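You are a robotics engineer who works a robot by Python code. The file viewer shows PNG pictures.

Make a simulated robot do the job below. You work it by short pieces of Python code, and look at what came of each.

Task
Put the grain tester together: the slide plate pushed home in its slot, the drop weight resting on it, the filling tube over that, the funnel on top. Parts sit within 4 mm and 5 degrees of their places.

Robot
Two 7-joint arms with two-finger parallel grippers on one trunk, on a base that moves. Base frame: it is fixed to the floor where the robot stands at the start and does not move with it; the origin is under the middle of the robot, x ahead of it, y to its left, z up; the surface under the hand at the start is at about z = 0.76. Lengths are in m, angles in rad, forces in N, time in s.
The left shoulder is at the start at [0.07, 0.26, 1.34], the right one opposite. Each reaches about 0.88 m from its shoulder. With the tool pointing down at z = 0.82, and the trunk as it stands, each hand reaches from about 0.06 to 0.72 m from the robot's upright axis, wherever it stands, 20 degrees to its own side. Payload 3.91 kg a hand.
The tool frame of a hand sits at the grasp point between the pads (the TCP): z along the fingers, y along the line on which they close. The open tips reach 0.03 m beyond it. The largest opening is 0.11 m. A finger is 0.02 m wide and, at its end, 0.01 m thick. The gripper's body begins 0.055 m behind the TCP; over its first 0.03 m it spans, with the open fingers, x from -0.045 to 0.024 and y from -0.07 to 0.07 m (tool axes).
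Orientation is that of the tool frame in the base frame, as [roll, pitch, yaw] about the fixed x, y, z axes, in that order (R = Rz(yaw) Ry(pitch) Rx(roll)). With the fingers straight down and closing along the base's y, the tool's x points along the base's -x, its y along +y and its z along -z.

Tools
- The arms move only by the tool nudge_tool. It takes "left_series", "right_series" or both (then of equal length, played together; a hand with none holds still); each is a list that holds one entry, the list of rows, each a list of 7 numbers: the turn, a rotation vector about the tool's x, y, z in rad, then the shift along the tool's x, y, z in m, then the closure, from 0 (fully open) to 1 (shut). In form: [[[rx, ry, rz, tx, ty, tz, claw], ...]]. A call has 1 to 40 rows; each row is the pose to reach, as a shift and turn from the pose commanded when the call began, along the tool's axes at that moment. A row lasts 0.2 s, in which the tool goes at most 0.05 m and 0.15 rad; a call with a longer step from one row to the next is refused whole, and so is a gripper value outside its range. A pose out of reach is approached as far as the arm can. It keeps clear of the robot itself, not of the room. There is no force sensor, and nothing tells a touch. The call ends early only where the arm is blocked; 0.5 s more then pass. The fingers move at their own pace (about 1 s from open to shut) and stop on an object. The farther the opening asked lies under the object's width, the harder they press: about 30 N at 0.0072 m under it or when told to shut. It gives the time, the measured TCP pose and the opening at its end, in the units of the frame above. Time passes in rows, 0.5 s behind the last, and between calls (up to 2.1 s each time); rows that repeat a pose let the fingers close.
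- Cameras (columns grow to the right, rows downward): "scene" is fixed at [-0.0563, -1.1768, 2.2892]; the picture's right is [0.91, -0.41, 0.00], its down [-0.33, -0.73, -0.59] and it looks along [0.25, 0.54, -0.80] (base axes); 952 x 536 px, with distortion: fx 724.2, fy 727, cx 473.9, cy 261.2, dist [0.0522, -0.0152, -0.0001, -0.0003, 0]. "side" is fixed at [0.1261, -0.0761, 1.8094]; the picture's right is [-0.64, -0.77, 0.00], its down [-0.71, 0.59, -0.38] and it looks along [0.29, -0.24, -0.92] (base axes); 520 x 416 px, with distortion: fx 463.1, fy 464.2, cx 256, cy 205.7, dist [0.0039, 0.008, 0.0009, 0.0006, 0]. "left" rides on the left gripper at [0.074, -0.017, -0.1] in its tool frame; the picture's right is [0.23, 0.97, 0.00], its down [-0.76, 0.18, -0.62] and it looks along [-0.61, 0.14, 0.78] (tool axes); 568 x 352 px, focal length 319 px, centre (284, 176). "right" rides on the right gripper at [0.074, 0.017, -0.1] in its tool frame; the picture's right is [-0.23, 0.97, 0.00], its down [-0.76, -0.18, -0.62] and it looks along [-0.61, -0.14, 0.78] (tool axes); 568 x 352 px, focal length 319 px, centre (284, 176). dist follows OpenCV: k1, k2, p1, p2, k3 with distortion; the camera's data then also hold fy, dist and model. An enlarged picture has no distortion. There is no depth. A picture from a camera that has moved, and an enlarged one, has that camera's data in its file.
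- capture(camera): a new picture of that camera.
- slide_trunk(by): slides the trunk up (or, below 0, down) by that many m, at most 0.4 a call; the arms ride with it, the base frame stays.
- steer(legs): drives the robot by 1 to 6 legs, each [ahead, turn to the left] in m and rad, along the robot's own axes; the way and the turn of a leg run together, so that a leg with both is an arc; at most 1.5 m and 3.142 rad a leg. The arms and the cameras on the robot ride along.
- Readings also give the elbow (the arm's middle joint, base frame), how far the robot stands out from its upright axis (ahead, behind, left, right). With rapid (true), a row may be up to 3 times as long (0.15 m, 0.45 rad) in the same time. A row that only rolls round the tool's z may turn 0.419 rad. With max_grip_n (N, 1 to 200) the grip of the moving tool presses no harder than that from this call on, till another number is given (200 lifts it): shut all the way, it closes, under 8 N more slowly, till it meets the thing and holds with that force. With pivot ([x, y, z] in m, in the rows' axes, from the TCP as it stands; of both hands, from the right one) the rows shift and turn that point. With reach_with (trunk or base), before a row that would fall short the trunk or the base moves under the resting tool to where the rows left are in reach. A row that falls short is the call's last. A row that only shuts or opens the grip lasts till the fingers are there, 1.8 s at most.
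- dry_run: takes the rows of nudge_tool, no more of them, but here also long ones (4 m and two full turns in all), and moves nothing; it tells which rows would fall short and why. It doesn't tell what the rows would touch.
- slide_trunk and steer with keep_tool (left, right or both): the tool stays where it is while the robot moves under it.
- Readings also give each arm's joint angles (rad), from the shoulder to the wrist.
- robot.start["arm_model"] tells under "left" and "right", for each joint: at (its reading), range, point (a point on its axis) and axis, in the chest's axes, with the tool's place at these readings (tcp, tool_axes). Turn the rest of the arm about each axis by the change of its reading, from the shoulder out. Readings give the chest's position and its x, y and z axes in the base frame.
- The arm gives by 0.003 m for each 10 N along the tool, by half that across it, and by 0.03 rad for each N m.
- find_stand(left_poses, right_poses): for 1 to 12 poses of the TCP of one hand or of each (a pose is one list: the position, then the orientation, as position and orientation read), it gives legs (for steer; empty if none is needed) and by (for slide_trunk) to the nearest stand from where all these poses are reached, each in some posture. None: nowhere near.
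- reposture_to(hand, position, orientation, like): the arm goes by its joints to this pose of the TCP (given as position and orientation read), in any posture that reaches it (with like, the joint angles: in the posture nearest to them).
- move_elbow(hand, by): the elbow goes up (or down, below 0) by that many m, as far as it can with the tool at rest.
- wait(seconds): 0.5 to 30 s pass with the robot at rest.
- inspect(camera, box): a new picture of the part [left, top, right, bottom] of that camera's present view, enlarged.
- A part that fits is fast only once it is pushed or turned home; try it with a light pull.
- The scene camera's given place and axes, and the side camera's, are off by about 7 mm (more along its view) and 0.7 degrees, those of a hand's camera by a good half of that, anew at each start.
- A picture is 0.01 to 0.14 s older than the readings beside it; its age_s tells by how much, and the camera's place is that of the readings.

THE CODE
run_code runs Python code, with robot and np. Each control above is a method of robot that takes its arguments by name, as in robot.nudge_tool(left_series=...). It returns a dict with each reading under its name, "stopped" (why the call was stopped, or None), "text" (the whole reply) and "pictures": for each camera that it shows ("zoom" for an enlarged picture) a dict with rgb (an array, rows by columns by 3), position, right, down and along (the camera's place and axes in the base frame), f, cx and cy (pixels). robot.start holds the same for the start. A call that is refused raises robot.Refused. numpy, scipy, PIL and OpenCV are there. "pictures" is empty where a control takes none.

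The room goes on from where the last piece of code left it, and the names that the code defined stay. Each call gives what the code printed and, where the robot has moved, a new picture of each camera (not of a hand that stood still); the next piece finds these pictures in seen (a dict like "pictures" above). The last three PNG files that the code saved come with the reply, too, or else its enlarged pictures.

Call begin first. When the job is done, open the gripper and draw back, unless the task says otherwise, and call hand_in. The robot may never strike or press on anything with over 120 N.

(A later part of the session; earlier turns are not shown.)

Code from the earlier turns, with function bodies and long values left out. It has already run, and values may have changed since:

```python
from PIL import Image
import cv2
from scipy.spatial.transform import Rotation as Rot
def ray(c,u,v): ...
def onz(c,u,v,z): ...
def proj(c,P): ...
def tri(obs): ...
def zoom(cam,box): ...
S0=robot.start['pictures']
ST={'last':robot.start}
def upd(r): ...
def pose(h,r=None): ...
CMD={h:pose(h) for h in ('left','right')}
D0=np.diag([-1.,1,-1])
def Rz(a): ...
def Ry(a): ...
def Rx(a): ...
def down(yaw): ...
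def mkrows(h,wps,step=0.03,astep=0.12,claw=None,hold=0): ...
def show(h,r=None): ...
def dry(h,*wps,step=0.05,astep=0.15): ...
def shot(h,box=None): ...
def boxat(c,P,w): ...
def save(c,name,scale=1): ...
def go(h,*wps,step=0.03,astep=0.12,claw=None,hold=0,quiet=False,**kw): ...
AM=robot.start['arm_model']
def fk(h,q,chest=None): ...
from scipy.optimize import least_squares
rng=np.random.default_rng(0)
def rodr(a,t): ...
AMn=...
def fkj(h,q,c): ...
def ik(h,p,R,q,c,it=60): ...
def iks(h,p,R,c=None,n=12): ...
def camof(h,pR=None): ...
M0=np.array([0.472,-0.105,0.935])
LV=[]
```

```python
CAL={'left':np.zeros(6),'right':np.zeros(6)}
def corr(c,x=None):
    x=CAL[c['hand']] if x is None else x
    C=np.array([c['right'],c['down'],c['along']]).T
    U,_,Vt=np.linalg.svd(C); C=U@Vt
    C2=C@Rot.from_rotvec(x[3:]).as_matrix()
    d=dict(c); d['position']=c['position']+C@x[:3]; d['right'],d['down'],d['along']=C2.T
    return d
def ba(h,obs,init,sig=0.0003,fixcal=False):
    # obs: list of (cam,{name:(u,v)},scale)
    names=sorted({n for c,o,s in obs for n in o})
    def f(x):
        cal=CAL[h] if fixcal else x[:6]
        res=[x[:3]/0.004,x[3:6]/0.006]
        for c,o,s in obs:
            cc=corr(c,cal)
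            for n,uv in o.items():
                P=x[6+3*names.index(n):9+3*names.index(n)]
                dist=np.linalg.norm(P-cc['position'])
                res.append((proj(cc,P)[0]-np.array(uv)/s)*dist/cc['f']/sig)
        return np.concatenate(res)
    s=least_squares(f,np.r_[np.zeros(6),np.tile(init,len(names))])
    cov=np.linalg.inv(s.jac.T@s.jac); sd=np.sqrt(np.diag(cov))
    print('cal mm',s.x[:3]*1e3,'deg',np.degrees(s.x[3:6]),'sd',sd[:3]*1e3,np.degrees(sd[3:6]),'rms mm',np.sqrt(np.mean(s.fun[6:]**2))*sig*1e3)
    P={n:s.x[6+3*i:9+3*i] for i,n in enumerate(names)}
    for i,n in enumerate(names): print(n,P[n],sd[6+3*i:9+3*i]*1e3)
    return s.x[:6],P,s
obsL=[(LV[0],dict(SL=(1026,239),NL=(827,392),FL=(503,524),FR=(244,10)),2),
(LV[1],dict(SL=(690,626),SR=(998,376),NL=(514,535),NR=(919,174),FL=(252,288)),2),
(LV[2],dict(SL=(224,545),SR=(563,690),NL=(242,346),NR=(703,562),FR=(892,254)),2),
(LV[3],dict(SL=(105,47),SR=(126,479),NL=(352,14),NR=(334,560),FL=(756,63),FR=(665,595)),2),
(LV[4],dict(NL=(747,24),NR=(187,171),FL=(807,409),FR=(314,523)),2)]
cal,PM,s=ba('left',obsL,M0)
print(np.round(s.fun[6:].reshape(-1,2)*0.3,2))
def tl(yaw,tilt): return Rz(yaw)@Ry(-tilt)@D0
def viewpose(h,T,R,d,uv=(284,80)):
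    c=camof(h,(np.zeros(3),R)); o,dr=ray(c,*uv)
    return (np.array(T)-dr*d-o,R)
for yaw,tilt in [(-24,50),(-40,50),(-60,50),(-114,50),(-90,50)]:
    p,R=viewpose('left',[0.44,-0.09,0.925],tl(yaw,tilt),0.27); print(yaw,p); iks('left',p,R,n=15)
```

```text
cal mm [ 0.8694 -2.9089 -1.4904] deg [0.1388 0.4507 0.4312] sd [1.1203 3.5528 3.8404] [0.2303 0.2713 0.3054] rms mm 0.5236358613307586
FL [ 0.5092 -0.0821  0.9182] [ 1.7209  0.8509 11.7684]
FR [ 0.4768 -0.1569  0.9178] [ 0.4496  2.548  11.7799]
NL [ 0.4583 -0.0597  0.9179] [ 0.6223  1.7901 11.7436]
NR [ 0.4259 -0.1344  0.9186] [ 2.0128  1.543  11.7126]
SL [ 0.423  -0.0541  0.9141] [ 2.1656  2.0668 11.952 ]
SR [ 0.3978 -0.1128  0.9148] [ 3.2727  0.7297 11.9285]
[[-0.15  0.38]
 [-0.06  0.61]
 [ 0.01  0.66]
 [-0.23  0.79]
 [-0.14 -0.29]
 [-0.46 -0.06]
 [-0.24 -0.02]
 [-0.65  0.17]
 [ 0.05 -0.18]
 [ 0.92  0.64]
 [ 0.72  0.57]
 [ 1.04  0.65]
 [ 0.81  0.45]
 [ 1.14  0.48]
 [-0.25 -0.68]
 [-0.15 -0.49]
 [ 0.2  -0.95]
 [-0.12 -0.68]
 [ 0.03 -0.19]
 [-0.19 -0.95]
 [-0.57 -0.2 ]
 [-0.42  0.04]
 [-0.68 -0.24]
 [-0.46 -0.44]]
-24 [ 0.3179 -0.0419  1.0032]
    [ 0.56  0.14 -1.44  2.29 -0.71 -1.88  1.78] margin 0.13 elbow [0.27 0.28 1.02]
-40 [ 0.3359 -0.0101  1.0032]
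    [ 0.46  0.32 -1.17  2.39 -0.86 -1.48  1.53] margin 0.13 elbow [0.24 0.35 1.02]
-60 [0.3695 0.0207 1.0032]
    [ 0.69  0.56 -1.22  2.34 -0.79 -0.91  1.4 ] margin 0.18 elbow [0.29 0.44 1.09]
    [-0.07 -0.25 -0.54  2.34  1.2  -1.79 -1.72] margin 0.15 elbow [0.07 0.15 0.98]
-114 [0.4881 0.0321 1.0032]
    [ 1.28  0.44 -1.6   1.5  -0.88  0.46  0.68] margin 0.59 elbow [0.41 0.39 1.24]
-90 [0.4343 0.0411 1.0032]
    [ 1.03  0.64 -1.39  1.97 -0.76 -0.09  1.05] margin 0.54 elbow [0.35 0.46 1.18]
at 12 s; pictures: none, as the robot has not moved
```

```python
T=[0.45,-0.095,0.92]
go('left',([0.44,-0.06,1.13],down(-60)),hold=1)
c=shot('left',boxat(camof('left'),T,190)); LV.append(c); save(c,'lv5.png',2)
p,R=viewpose('left',T,tl(-50,42),0.27); print(p)
go('left',([0.38,0.01,1.10],tl(-50,30)),(p,R),hold=1)
c=shot('left',boxat(camof('left'),T,170)); LV.append(c); save(c,'lv6.png',2)
p,R=viewpose('left',T,tl(-114,48),0.28); print(p)
go('left',([0.43,0.04,1.03],tl(-85,45)),(p,R),hold=1)
c=shot('left',boxat(camof('left'),T,170)); LV.append(c); save(c,'lv7.png',2)
```

```text
left t 13.7 pos [ 0.4401 -0.0604  1.1317] err mm [ 0.1 -0.4  1.7] rot err deg [ 0.1   0.16 -0.14] open 0.1101 q [ 1.92 -0.16 -1.82  1.66 -1.23  0.32  2.34] stopped None
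[ 0.3691 -0.0075  1.0156]
left t 15.9 pos [ 0.3716 -0.006   1.0179] err mm [2.5 1.5 2.3] rot err deg [-0.07 -0.09 -0.2 ] open 0.1101 q [ 1.43  0.18 -1.92  2.36 -1.03 -1.05  2.61] stopped None
[0.5    0.0334 1.0062]
left t 18.8 pos [0.5001 0.0326 1.0062] err mm [ 0.1 -0.8 -0. ] rot err deg [-0.08  0.14 -0.05] open 0.1101 q [ 1.38  0.42 -1.77  1.48 -0.74  0.51  0.75] stopped None
at 19 s; pictures: scene, left, side, lv5.png, lv6.png, lv7.png
```

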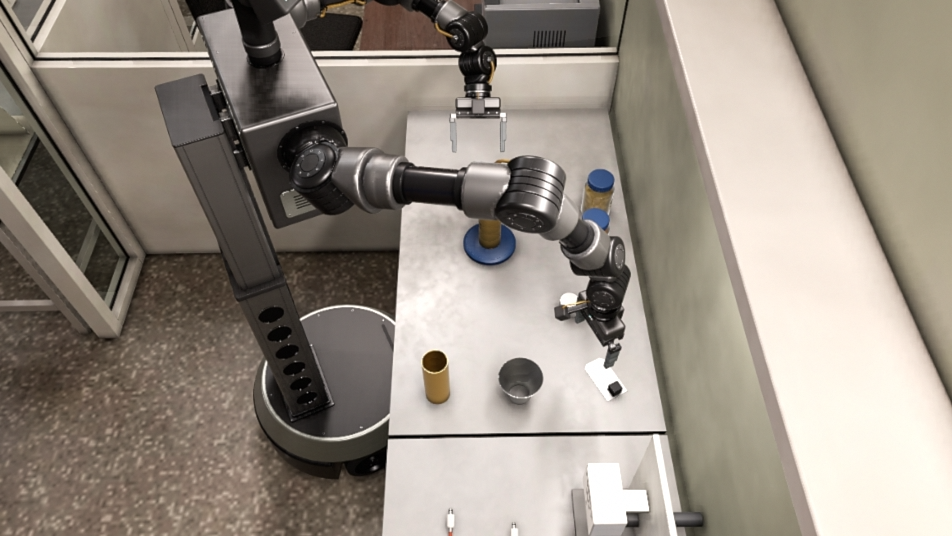

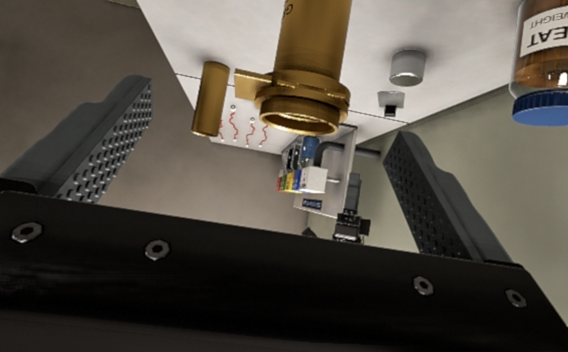

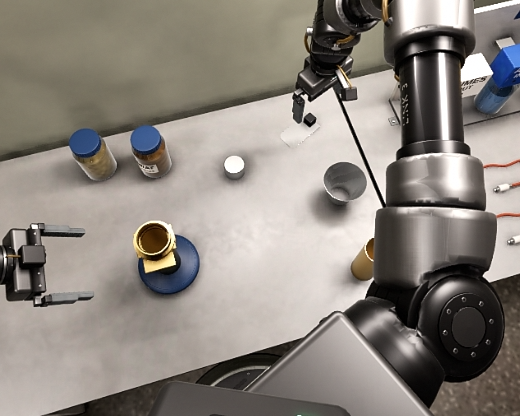

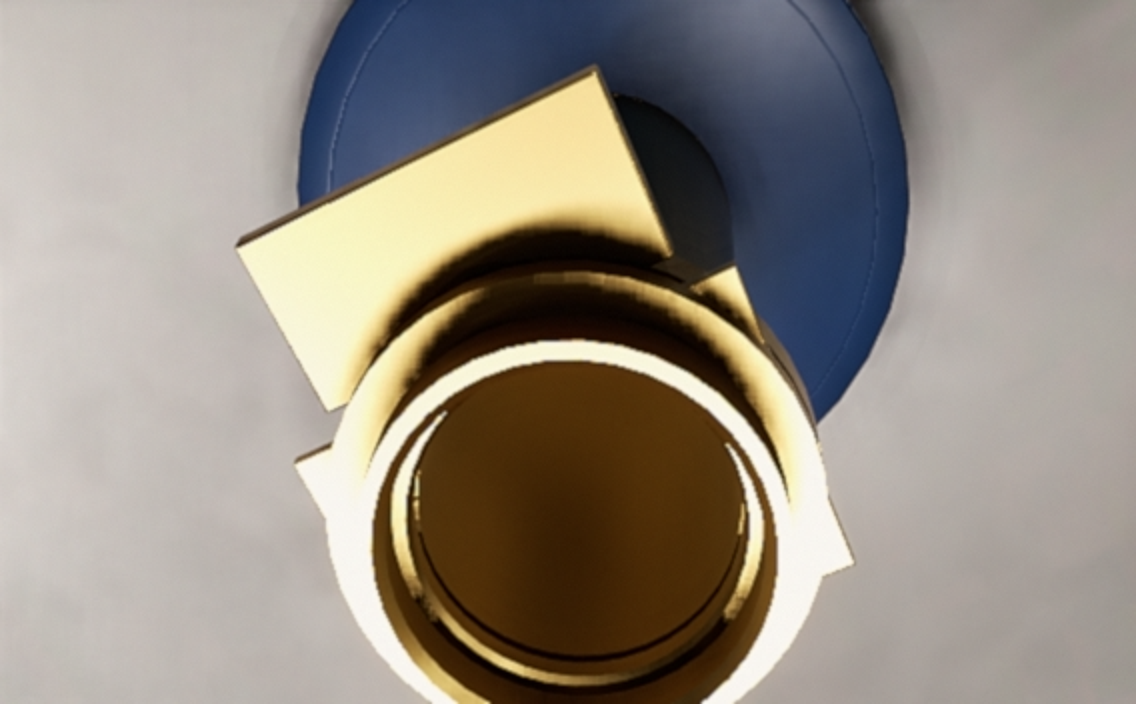

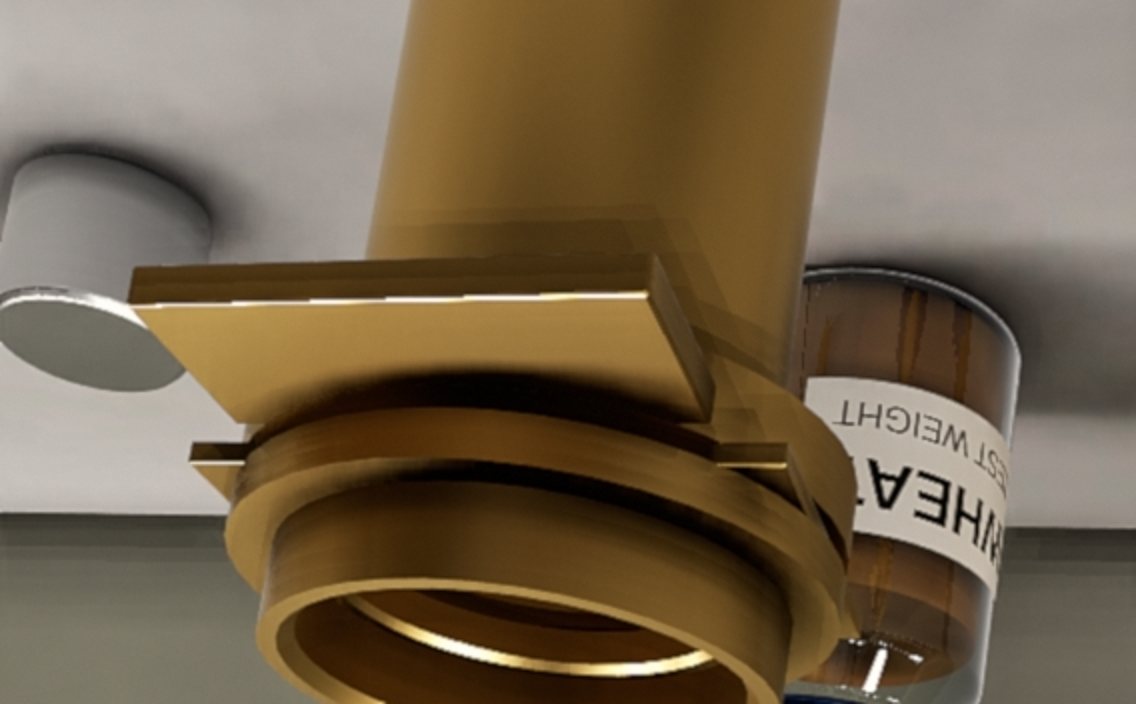

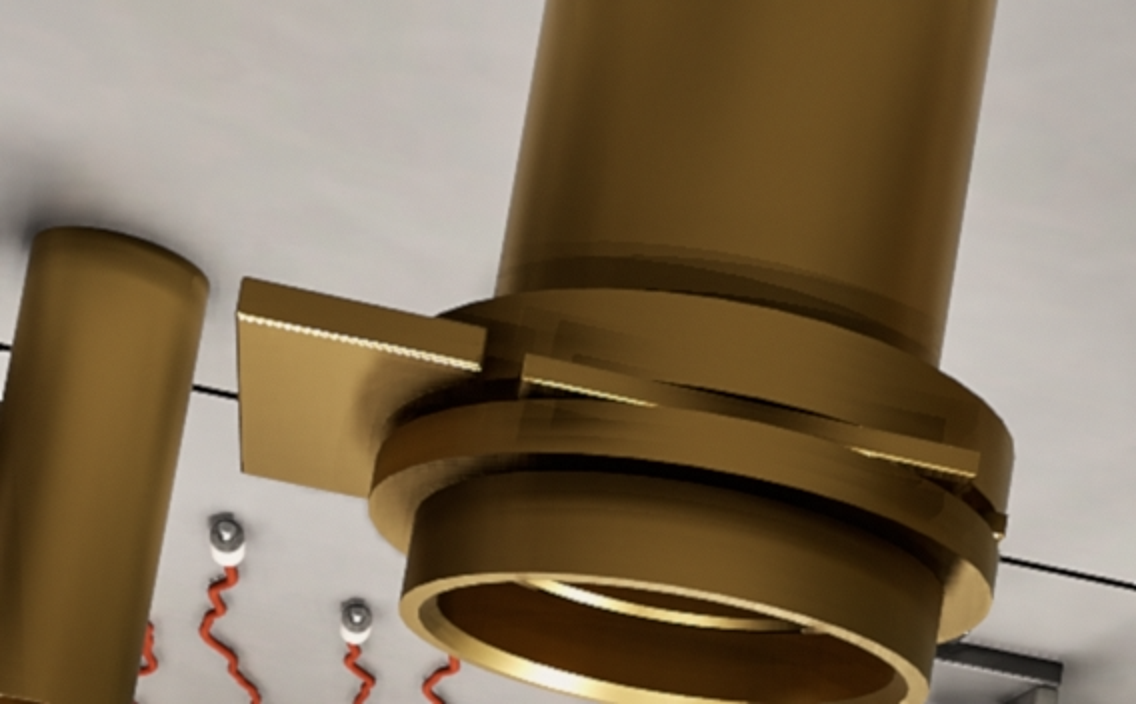

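```python
obsL+=[(LV[5],dict(SL=(596,72),SR=(238,247),NL=(735,267),NR=(295,463),FL=(855,563),IL=(671,255)),2),
(LV[6],dict(SL=(648,293),SR=(130,305),NL=(787,466),NR=(190,462),IL=(709,421),NLb=(788,443),SLb=(655,254)),2),
(LV[7],dict(SL=(238,315),SR=(242,471),NL=(522,379),FL=(977,476),IL=(481,369),NLb=(525,354),SLb=(244,277)),2)]
def ba2(h,obs,init,fixcal=False,pix=0.00012,tp=0.0005,ta=0.0015,verbose=True):
    names=sorted({n for c,o,s in obs for n in o}); N=len(names); V=len(obs)
    def cams(x):
        cal=CAL[h] if fixcal else x[:6]; out=[]
        for k,(c,o,s) in enumerate(obs):
            cc=corr(c,cal if c['hand']==h else None); d=x[6+3*N+6*k:12+3*N+6*k]
            Q=Rot.from_rotvec(d[3:]).as_matrix(); p=c['tcp'][0]
            cc['position']=p+Q@(cc['position']-p)+d[:3]
            for a in('right','down','along'): cc[a]=Q@cc[a]
            out.append(cc)
        return out
    def f(x):
        res=[x[:3]/0.003,x[3:6]/0.006,(x[6+3*N:].reshape(V,6)/np.array([tp]*3+[ta]*3)).ravel()]
        for cc,(c,o,s) in zip(cams(x),obs):
            ns=list(o); P=np.array([x[6+3*names.index(n):9+3*names.index(n)] for n in ns])
            dist=np.linalg.norm(P-cc['position'],axis=1)[:,None]
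            res.append(((proj(cc,P)-np.array([o[n] for n in ns])/s)*dist/cc['f']/pix).ravel())
        return np.concatenate(res)
    x0=np.r_[np.zeros(6),np.concatenate([init[n] if isinstance(init,dict) else init for n in names]),np.zeros(6*V)]
    s=least_squares(f,x0)
    cov=np.linalg.inv(s.jac.T@s.jac); sd=np.sqrt(np.diag(cov))
    P={n:s.x[6+3*i:9+3*i] for i,n in enumerate(names)}
    if verbose:
        print('cal mm',s.x[:3]*1e3,'deg',np.degrees(s.x[3:6]),'sd',sd[:3]*1e3,np.degrees(sd[3:6]),'pix rms',np.sqrt(np.mean(s.fun[6+6*V:]**2)),'pose rms',np.sqrt(np.mean(s.fun[6:6+6*V]**2)))
        for i,n in enumerate(names): print(n,P[n],np.round(sd[6+3*i:9+3*i]*1e3,2))
    return s.x[:6],P,cams(s.x)
cal,PM,LC=ba2('left',obsL,M0)
CAL['left']=cal
MC=np.mean([PM[k] for k in('NL','NR','FL','FR')],0)
u=(PM['FL']-PM['NL']+PM['FR']-PM['NR']); v=PM['NL']-PM['NR']+PM['FL']-PM['FR']+PM['SL']-PM['SR']
print(MC,np.degrees(np.arctan2(u[1],u[0])),np.degrees(np.arctan2(v[1],v[0]))-90)
YAW=np.degrees(np.arctan2(v[1],v[0]))-90
for k in PM: print(k,np.round(Rz(-YAW)@(PM[k]-MC)*1e3,2))
```

```text
cal mm [3.0234 1.7214 1.8285] deg [ 0.0955 -0.0616  0.3463] sd [0.645  0.9432 1.7273] [0.1014 0.167  0.1258] pix rms 0.6010887220904089 pose rms 0.6184043457140812
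FL [ 0.5066 -0.083   0.9364] [0.35 0.26 0.69]
FR [ 0.4761 -0.1524  0.9369] [0.29 0.44 0.72]
IL [ 0.4517 -0.0682  0.9333] [0.24 0.29 0.67]
NL [ 0.4592 -0.0622  0.9365] [0.23 0.3  0.67]
NLb [ 0.4589 -0.0621  0.9338] [0.25 0.33 0.68]
NR [ 0.4286 -0.1316  0.9365] [0.33 0.34 0.68]
SL [ 0.4267 -0.057   0.9333] [0.33 0.34 0.66]
SLb [ 0.4267 -0.0569  0.929 ] [0.34 0.37 0.66]
SR [ 0.4029 -0.1113  0.9334] [0.44 0.3  0.67]
[ 0.4676 -0.1073  0.9366] -23.622176505182594 -23.725874694040527
FL [25.89 37.94 -0.19]
FR [ 25.85 -37.85   0.34]
IL [-30.34  29.41  -3.24]
NL [-25.85  37.86  -0.04]
NLb [-26.17  37.84  -2.74]
NR [-25.89 -37.96  -0.1 ]
SL [-57.75  29.61  -3.25]
SLb [-57.78  29.69  -7.54]
SR [-57.66 -29.74  -3.22]
at 19 s; pictures: none, as the robot has not moved
```

```python
def circ(c3,r,n=360):
    a=np.linspace(0,2*np.pi,n,endpoint=False); return np.array(c3)+r*np.stack([np.cos(a),np.sin(a),0*a],1)
def polyd(Q,pts):
    A=Q; B=np.roll(Q,-1,0); d=B-A; out=[]
    for p in pts:
        t=np.clip(((p-A)*d).sum(1)/(d*d).sum(1),0,1); e=p-(A+t[:,None]*d); n=np.linalg.norm(e,axis=1); i=n.argmin()
        out.append(n[i]*np.sign(d[i,0]*e[i,1]-d[i,1]*e[i,0]))
    return np.array(out)
def fitcirc(obs,x0,fix={}):
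    free=[i for i in range(4) if i not in fix]
    def full(y):
        x=np.array(x0,float); x[free]=y
        for i in fix: x[i]=fix[i]
        return x
    def f(y):
        x=full(y); res=[]
        for c,pts,s in obs:
            res.append(polyd(proj(c,circ(x[:3],x[3])),np.array(pts,float)/s)*np.linalg.norm(x[:3]-c['position'])/c['f']*1e3)
        return np.concatenate(res)
    s=least_squares(f,np.array(x0,float)[free],x_scale=0.001,loss='soft_l1',f_scale=0.3)
    x=full(s.x); print('circle',x,'dia mm %.1f'%(x[3]*2e3),'rms mm %.2f'%np.sqrt(np.mean(s.fun**2))); return x
def overlay(c,curves,name,scale=2):
    im=cv2.resize(np.ascontiguousarray(c['rgb']).astype(np.uint8),None,fx=scale,fy=scale,interpolation=cv2.INTER_CUBIC)
    cols=[(255,0,0),(0,255,0),(0,128,255),(255,0,255),(0,255,255),(255,255,0)]
    for i,P in enumerate(curves):
        Q=proj(c,P)*scale-0.5
        cv2.polylines(im,[np.round(Q*16).astype(np.int32)],True,cols[i%6],1,cv2.LINE_AA,4)
    Image.fromarray(im).save(name)
co=fitcirc([(LC[3],[(520,102),(525,613)],2),(LC[7],[(400,605),(560,573),(700,583),(930,690)],2),(LC[6],[(255,635),(420,577),(600,599)],2),(LC[2],[(303,320),(560,61),(822,320),(560,583)],2),(LC[4],[(500,52),(515,578)],2)],[0.4676,-0.1073,0.955,0.032])
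ci=fitcirc([(LC[3],[(288,350),(761,370),(520,128),(525,596)],2),(LC[2],[(325,320),(804,320),(560,87),(560,566)],2),(LC[4],[(264,310),(745,320),(500,79),(515,560)],2)],[0.4676,-0.1073,0.955,0.03],fix={2:co[2]})
cb=fitcirc([(LC[3],[(525,576)],2),(LC[2],[(560,547)],2),(LC[4],[(515,541)],2)],[0.4676,-0.1073,0.955,0.03],fix={0:co[0],1:co[1],2:co[2]-0.002})
cur=[circ(co[:3],co[3]),circ(ci[:3],ci[3]),circ([co[0],co[1],0.9365],0.038),circ([co[0],co[1],0.9425],0.038),circ([co[0],co[1],0.9425],0.0255)]
overlay(LC[3],cur,'o1.png');overlay(LC[7],cur,'o2.png');overlay(LC[2],cur,'o3.png')
```

```text
circle [ 0.4676 -0.1073  0.9543  0.0342] dia mm 68.3 rms mm 0.30
circle [ 0.4676 -0.1075  0.9543  0.0314] dia mm 62.8 rms mm 0.14
circle [ 0.4676 -0.1073  0.9523  0.0296] dia mm 59.1 rms mm 0.07
at 19 s; pictures: o1.png, o2.png, o3.png
```

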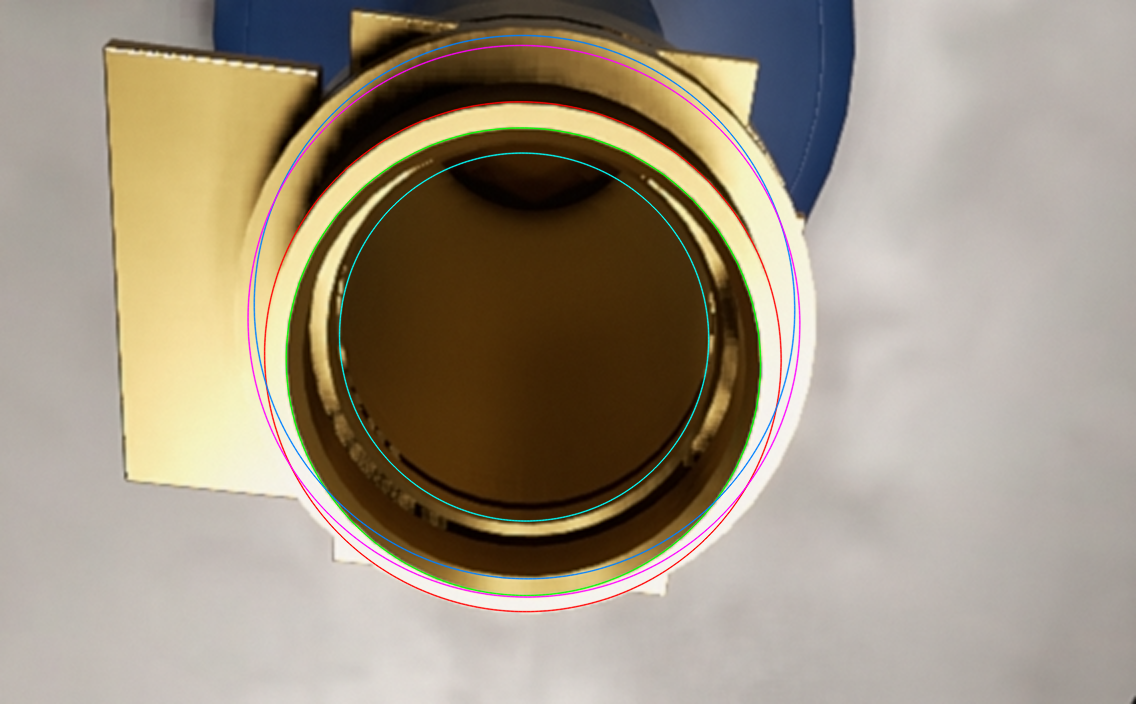

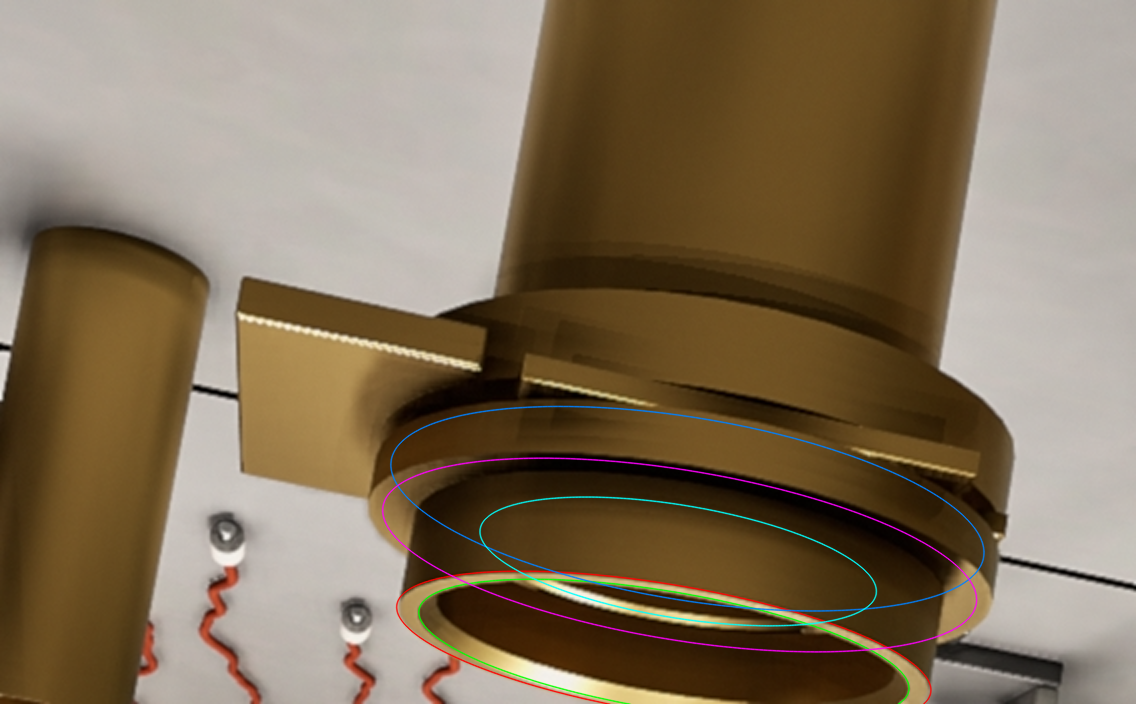

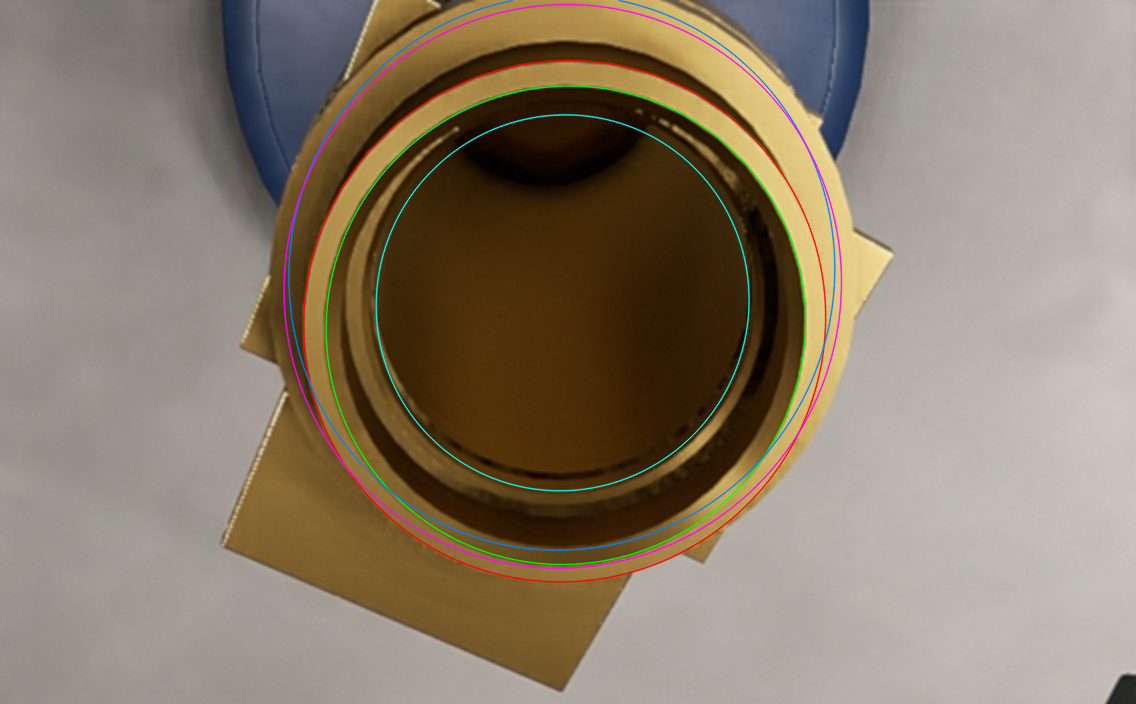

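```python
MC=np.array([0.4676,-0.1073,0.9334]); YAW=-23.7
go('left',([0.49,0.09,1.05],tl(-110,45)))
go('right',([0.43,-0.50,1.10],down(45)))
q0=np.array(ST['last']['right_joint angles']); ch=ST['last']['chest position']
q1,e,m,P=ik('right',np.array([0.45,-0.46,1.10]),down(60),[1.97,0.99,-2.08,1.91,-1.34,0.15,1.4],ch); print(q1,e,m)
for t in np.linspace(0,1,9):
    e,B,P,J=fkj('right',q0+(q1-q0)*t,ch); print(np.round(e,2),np.round(B[:,2],2),np.round(P[3],2),np.round(P[5],2))
```

```text
left t 19.9 pos [0.491  0.0875 1.0512] err mm [ 1.  -2.5  1.2] rot err deg [-0.19 -0.09  0.05] open 0.1101 q [ 1.46  0.59 -1.72  1.69 -0.81  0.44  0.84] stopped None
right t 21.9 pos [ 0.429  -0.4981  1.1011] err mm [-1.   1.9  1.1] rot err deg [-0.11  0.06  0.18] open 0.1102 q [-0.65  2.34  0.04  1.96 -0.67  0.29  1.6 ] stopped None
[ 1.9975  1.1029 -2.0897  1.9073 -1.3832  0.1337  1.2912] 1.4604795107587798e-15 0.08291662623152196
[ 0.43 -0.5   1.1 ] [ 0. -0. -1.] [ 0.25 -0.53  1.53] [ 0.43 -0.5   1.29]
[ 0.38 -0.58  1.13] [ 0.07 -0.03 -1.  ] [ 0.16 -0.57  1.53] [ 0.37 -0.57  1.32]
[ 0.33 -0.61  1.11] [ 0.11  0.03 -0.99] [ 0.1  -0.6   1.49] [ 0.31 -0.62  1.3 ]
[ 0.31 -0.6   1.07] [ 0.12  0.14 -0.98] [ 0.06 -0.63  1.43] [ 0.29 -0.63  1.26]
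[ 0.32 -0.56  1.03] [ 0.11  0.26 -0.96] [ 0.06 -0.64  1.37] [ 0.29 -0.61  1.21]
[ 0.34 -0.51  1.01] [ 0.07  0.33 -0.94] [ 0.1  -0.64  1.33] [ 0.33 -0.57  1.19]
[ 0.38 -0.47  1.01] [ 0.02  0.32 -0.95] [ 0.16 -0.63  1.32] [ 0.38 -0.53  1.19]
[ 0.42 -0.45  1.04] [-0.02  0.21 -0.98] [ 0.22 -0.61  1.35] [ 0.42 -0.49  1.23]
[ 0.45 -0.46  1.1 ] [ 0.  0. -1.] [ 0.25 -0.58  1.41] [ 0.45 -0.46  1.29]
at 22 s; pictures: scene, right, left, side
```

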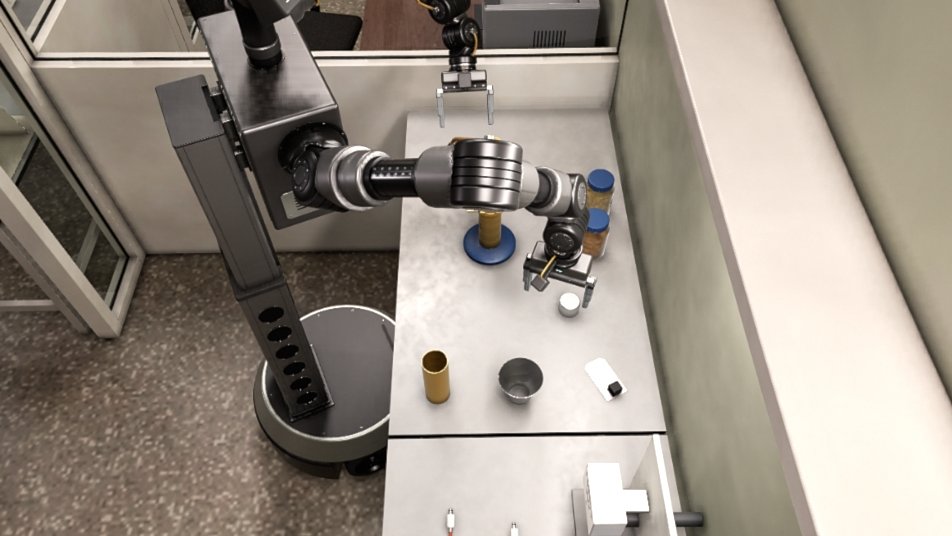

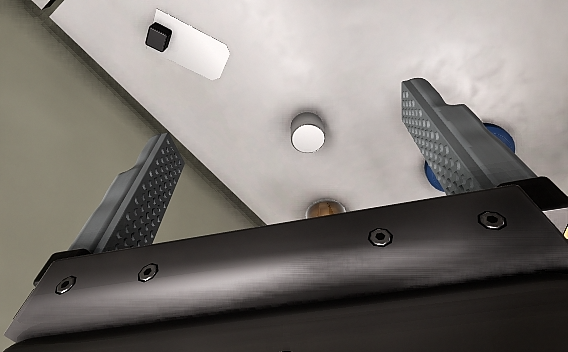

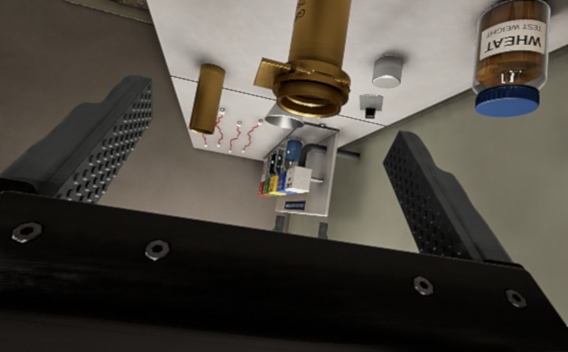

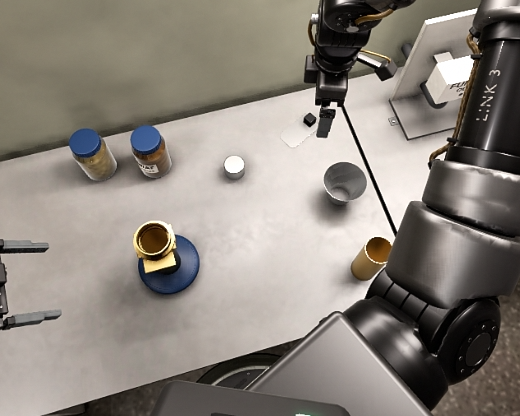

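```python
RV=[]
c=shot('right',[110,0,340,170]); RV.append(c); save(c,'rv0.png',2)
def eul(R): return [float(a) for a in Rot.from_matrix(R).as_euler('xyz')]
pt=np.array([0.47,-0.41,1.10])
q1,e,m,P=ik('right',pt,down(70),[1.97,0.8,-2.08,1.91,-1.34,0.15,1.4],ch); print(q1,e,m)
r=upd(robot.reposture_to(hand='right',position=list(map(float,pt)),orientation=eul(down(70)),like=list(map(float,q1))))
CMD['right']=(pt,down(70)); show('right'); print(r['text'])
```

```text
[ 1.9711  0.975  -2.082   1.9234 -1.3316  0.1475  1.2582] 5.228750328295768e-16 0.13448622496966278
right t 27.3 pos [ 0.4697 -0.4096  1.0992] err mm [-0.3  0.4 -0.8] rot err deg [ 0.06 -0.18 -0.12] open 0.1102 q [ 1.96  0.98 -2.07  1.92 -1.33  0.14  1.26] stopped None
time_s: 27.3
left_position: [0.4915, 0.0872, 1.0507]
left_orientation: [3.141, 0.788, 1.22]
left_opening: 0.1101
left_joint angles: [1.471, 0.59, -1.749, 1.693, -0.782, 0.454, 0.85]
left_elbow: [0.397, 0.4433, 1.3061]
right_position: [0.4697, -0.4096, 1.0992]
right_orientation: [-3.139, 0.002, -1.922]
right_opening: 0.1102
right_joint angles: [1.955, 0.977, -2.068, 1.925, -1.333, 0.138, 1.264]
right_elbow: [0.292, -0.56, 1.4152]
trunk travel left (down, up): [-0.85, 0.09]
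robot x, y, heading: [-0.0023, 0.0002, -0.0]
stands out: [0.597, 0.284, 0.518, 0.638]
chest position: [0.0001, 0.0005, 1.3417]
chest axes: [[1.0, 0.0, -0.0004], [0.0, 1.0, -0.0001], [0.0004, 0.0001, 1.0]]
at 27 s; pictures: scene, right, side, rv0.png
```

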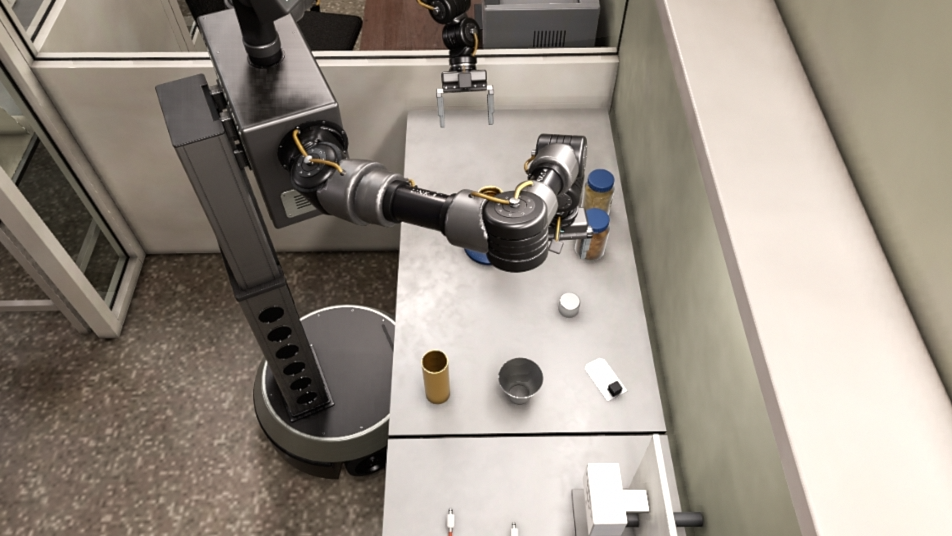

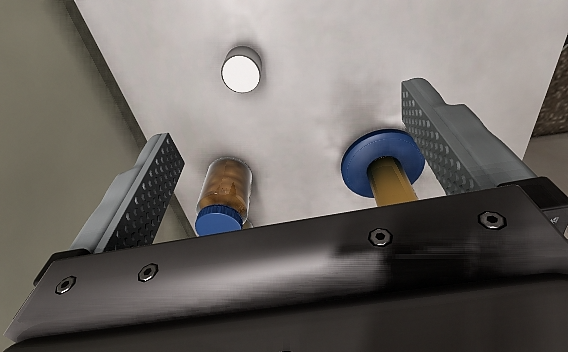

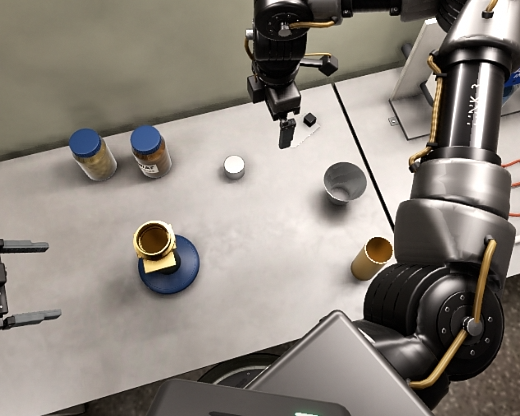

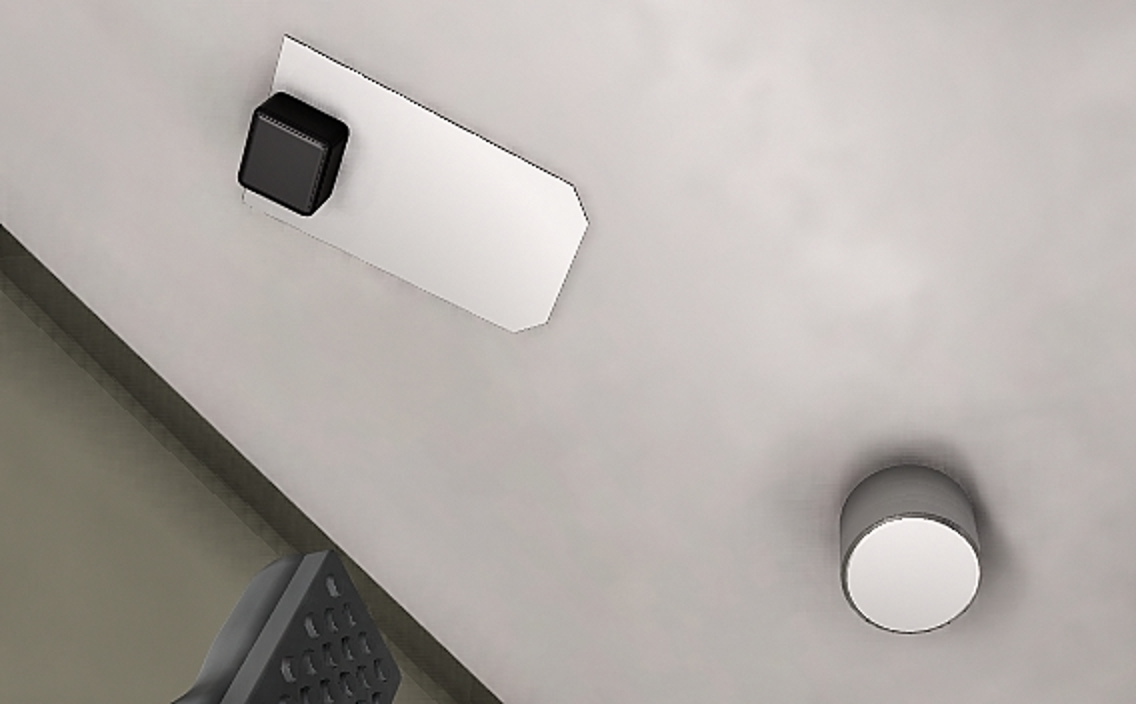

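```python
print('wall',onz(RV[0],0,112,0.76),onz(RV[0],250,352,0.76))
r=upd(robot.slide_trunk(by=-0.16,keep_tool='left'))
CMD['right']=(pose('right')[0],down(70)); show('right'); show('left'); print(r['chest position'])
for yaw in (0,90,180):
    print(yaw); dry('right',([0.545,-0.585,0.90],down(yaw)))
dry('right',([0.545,-0.615,0.79],down(93)))
```

```text
wall [ 0.6235 -0.6921  0.76  ] [ 0.7195 -0.4738  0.76  ]
right t 30.4 pos [ 0.4698 -0.4099  0.9402] err mm [0. 0. 0.] rot err deg [ 0.06 -0.18 -0.12] open 0.1102 q [ 1.97  0.97 -2.1   1.93 -1.31  0.14  1.27] stopped None
left t 30.4 pos [0.4912 0.0874 1.0513] err mm [ 1.2 -2.6  1.3] rot err deg [-0.15  0.03 -0.08] open 0.1101 q [ 1.73  0.63 -1.6   1.79 -0.92  0.62  1.08] stopped None
[-0.0004, 0.0005, 1.1827]
0
every row is in reach
90
every row is in reach
180
every row is in reach
every row is in reach
at 30 s; pictures: scene, right, side
```

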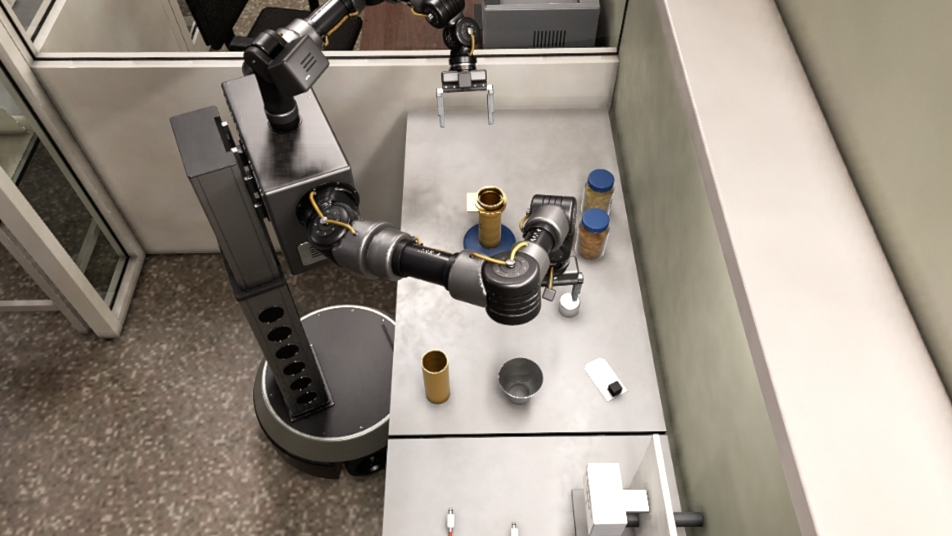

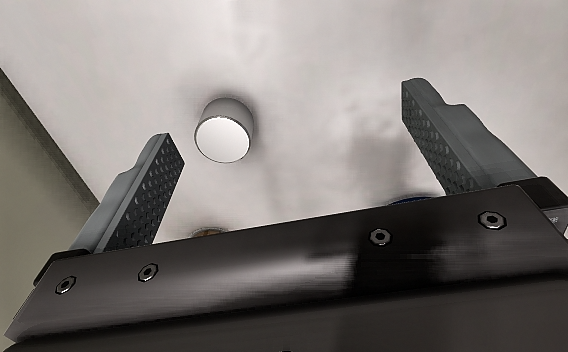

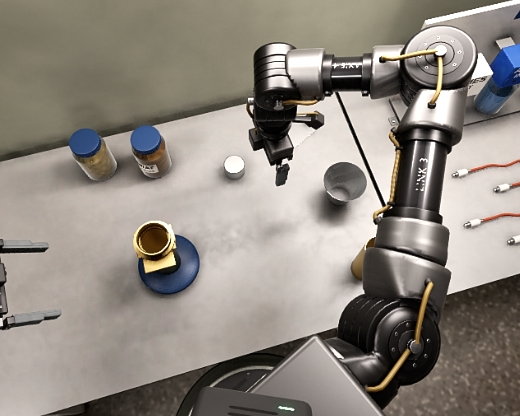

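```python
WN=np.array([0.915,-0.402,0]); WD=WN@np.array([0.6235,-0.6921,0])
def walld(p): return WD-WN@np.array(p)
PC=np.array([0.543,-0.58,0.765])
c=shot('right',[160,80,290,170]); WV=[c]
for i,(p,R) in enumerate([([0.515,-0.585,0.90],down(93)),([0.51,-0.55,0.91],down(190)),([0.52,-0.575,0.90],down(10))]):
    print('wall',walld(p))
    go('right',(p,R),astep=0.14,hold=1)
    c=shot('right',boxat(camof('right'),PC,230)); RV.append(c); save(c,f'rv{len(RV)-1}.png',2)
p,R=viewpose('right',PC,tl(-60,30),0.25); print(p); dry('right',([0.50,-0.52,0.92],down(-40)),(p,R))
```

```text
wall 0.14233170000000006
right t 32.4 pos [ 0.5154 -0.5843  0.899 ] err mm [ 0.4  0.7 -1. ] rot err deg [0.06 0.04 0.03] open 0.1102 q [ 1.91  1.01 -2.28  1.27 -1.21  0.3   0.2 ] stopped None
wall 0.16097669999999997
right t 35.4 pos [ 0.5103 -0.5489  0.9106] err mm [0.3 1.1 0.6] rot err deg [-0.29  0.12 -0.14] open 0.1102 q [ 1.96  1.01 -2.28  1.43 -1.23  0.25 -1.35] stopped None
wall 0.14177669999999998
right t 38.5 pos [ 0.5151 -0.5615  0.9036] err mm [-4.9 13.5  3.6] rot err deg [  0.23  -0.29 -82.46] open 0.1102 q [ 2.04  0.95 -2.53  1.41 -1.04  0.35 -3.02] stopped None
time_s: 38.5
left_position: [0.4911, 0.087, 1.0512]
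left_orientation: [3.14, 0.787, 1.22]
left_opening: 0.1101
left_joint angles: [1.731, 0.628, -1.604, 1.792, -0.918, 0.621, 1.08]
left_elbow: [0.3919, 0.4577, 1.2337]
right_position: [0.5151, -0.5615, 0.9036]
right_orientation: [3.136, 0.002, 1.877]
right_opening: 0.1102
right_joint angles: [2.044, 0.946, -2.534, 1.412, -1.04, 0.347, -3.019]
right_elbow: [0.291, -0.5582, 1.2665]
right hand out of reach, approached as far as the arm can: row 13 (row 13: joint 3, 7 at its end (1 is at the shoulder); short by 0.002 m and 0.07 rad)
right joints allow a turn about the tool's z of: [6.109, 0.0]
trunk travel left (down, up): [-0.69, 0.25]
robot x, y, heading: [-0.0023, 0.0002, -0.0]
stands out: [0.591, 0.284, 0.523, 0.635]
chest position: [-0.0, -0.0002, 1.1817]
chest axes: [[1.0, 0.0001, 0.0], [-0.0001, 1.0, 0.0005], [0.0, -0.0005, 1.0]]
Traceback (most recent call last):
  File "code15", line 8, in <module>
    go('right',(p,R),astep=0.14,hold=1)
    ~~^^^^^^^^^^^^^^^^^^^^^^^^^^^^^^^^^
  File "code4", line 11, in go
    print(r['text']); CMD[h]=pose(h,r); raise RuntimeError('stopped')
                                        ^^^^^^^^^^^^^^^^^^^^^^^^^^^^^
RuntimeError: stopped
at 39 s; pictures: scene, right, side, rv1.png, rv2.png
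```

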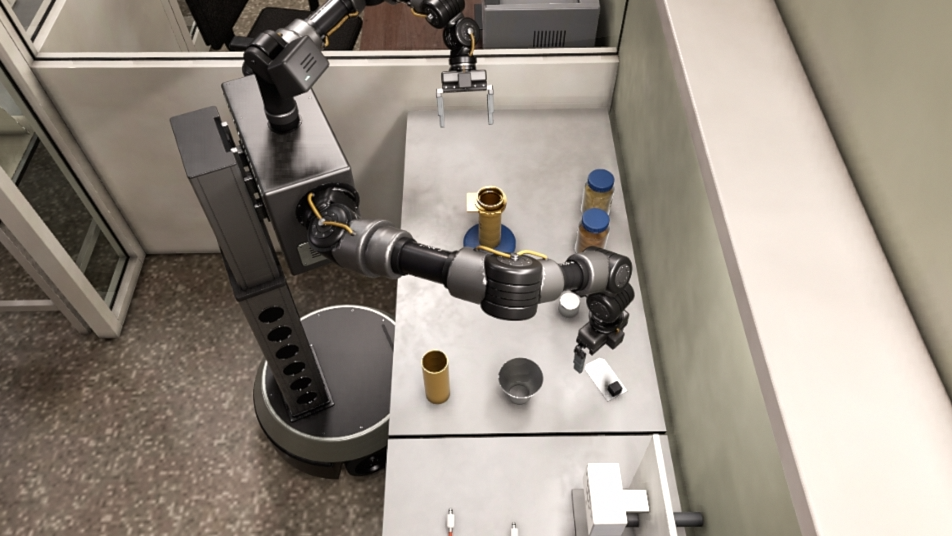

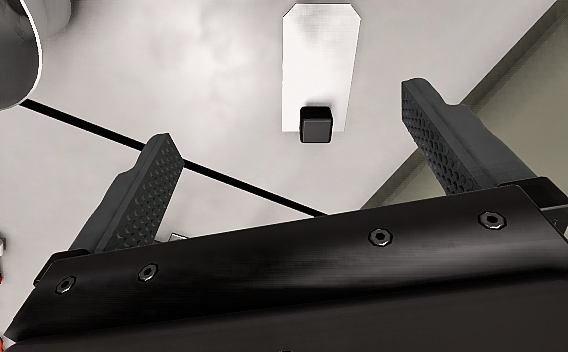

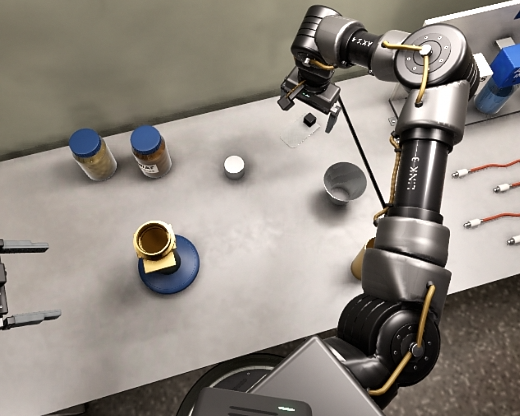

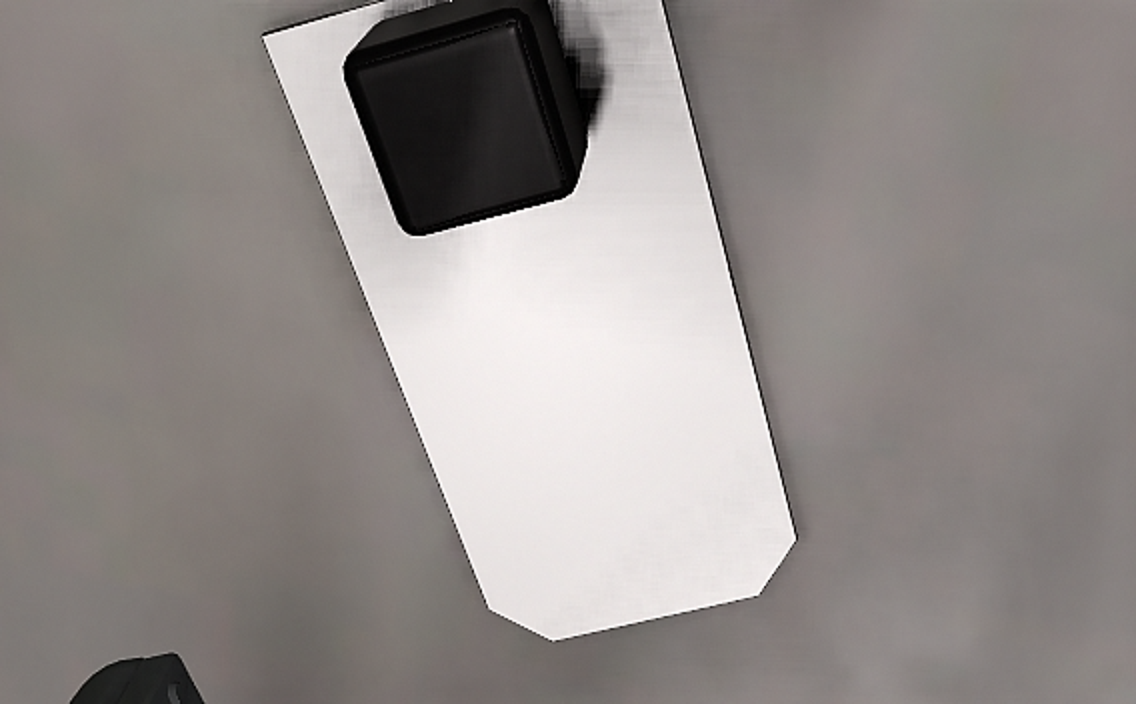

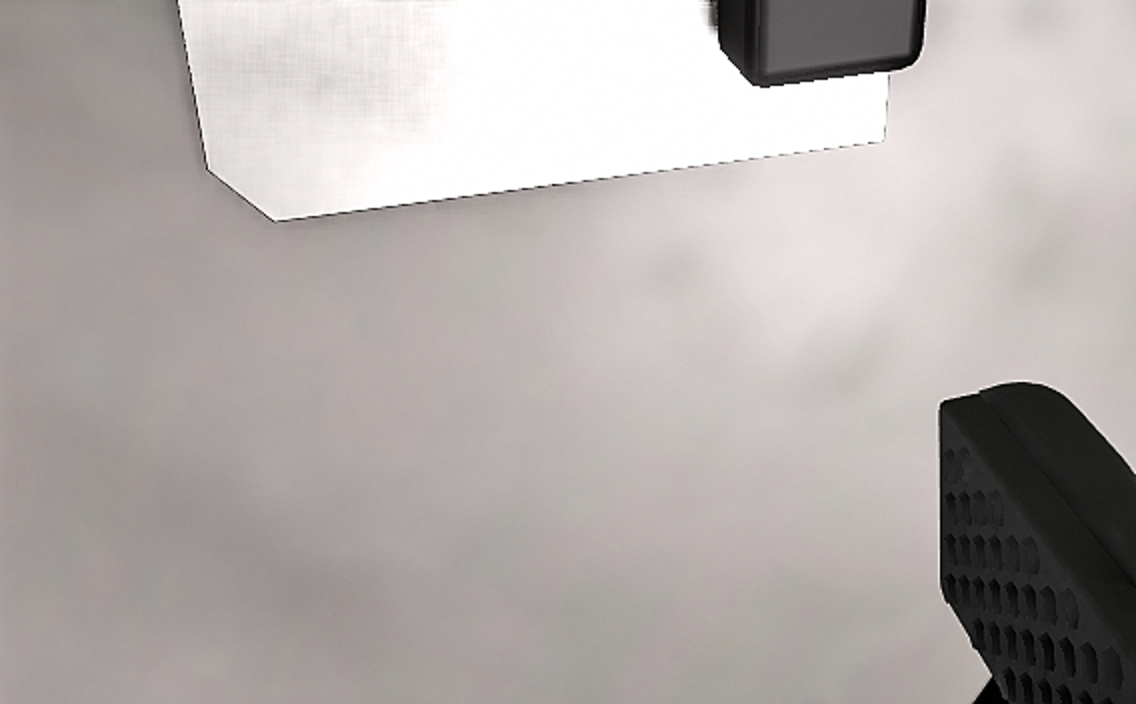

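```python
c=shot('right',boxat(camof('right'),PC,250)); RV.append(c); save(c,f'rv{len(RV)-1}.png',2)
go('right',([0.515,-0.565,0.905],down(200)),([0.515,-0.565,0.905],down(120)),astep=0.14)
go('right',([0.525,-0.585,0.905],down(10)),astep=0.14,hold=1)
c=shot('right',boxat(camof('right'),PC,230)); RV.append(c); save(c,f'rv{len(RV)-1}.png',2)
for yaw,tilt in [(-60,30),(-30,30),(-60,20),(0,25),(60,25)]:
    p,R=viewpose('right',PC,tl(yaw,tilt),0.25); print(yaw,tilt,p); dry('right',(p,R))
```

```text
right t 43.3 pos [ 0.5152 -0.5651  0.9059] err mm [ 0.2 -0.1  0.9] rot err deg [ 0.09  0.42 -0.1 ] open 0.1102 q [ 1.83  1.03 -2.1   1.31 -1.32  0.21 -0.25] stopped None
right t 46.6 pos [ 0.5269 -0.5854  0.9044] err mm [ 1.9 -0.4 -0.6] rot err deg [ 0.08  0.42 -0.05] open 0.1102 q [ 1.82  1.   -2.09  1.18 -1.34  0.24  1.57] stopped None
-60 30 [ 0.5061 -0.5072  0.8697]
right hand would fall short: row 8, 9 (row 8: joint 5, 7 at its end (1 is at the shoulder); short by 0.009 m and 0.122 rad; another posture of the arm reaches the last pose; with reach_with the robot looks for a place from which the rows are in reach)
-30 30 [ 0.4746 -0.5354  0.8697]
every row is in reach
-60 20 [ 0.5158 -0.524   0.8823]
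right hand would fall short: row 9 (row 9: joint 5, 7 at its end (1 is at the shoulder); short by 0.008 m and 0.157 rad; another posture of the arm reaches the last pose; with reach_with the robot looks for a place from which the rows are in reach)
0 25 [ 0.4709 -0.5756  0.8765]
every row is in reach
60 25 [ 0.5031 -0.6402  0.8765]
every row is in reach
at 47 s; pictures: scene, right, side, rv3.png, rv4.png
```

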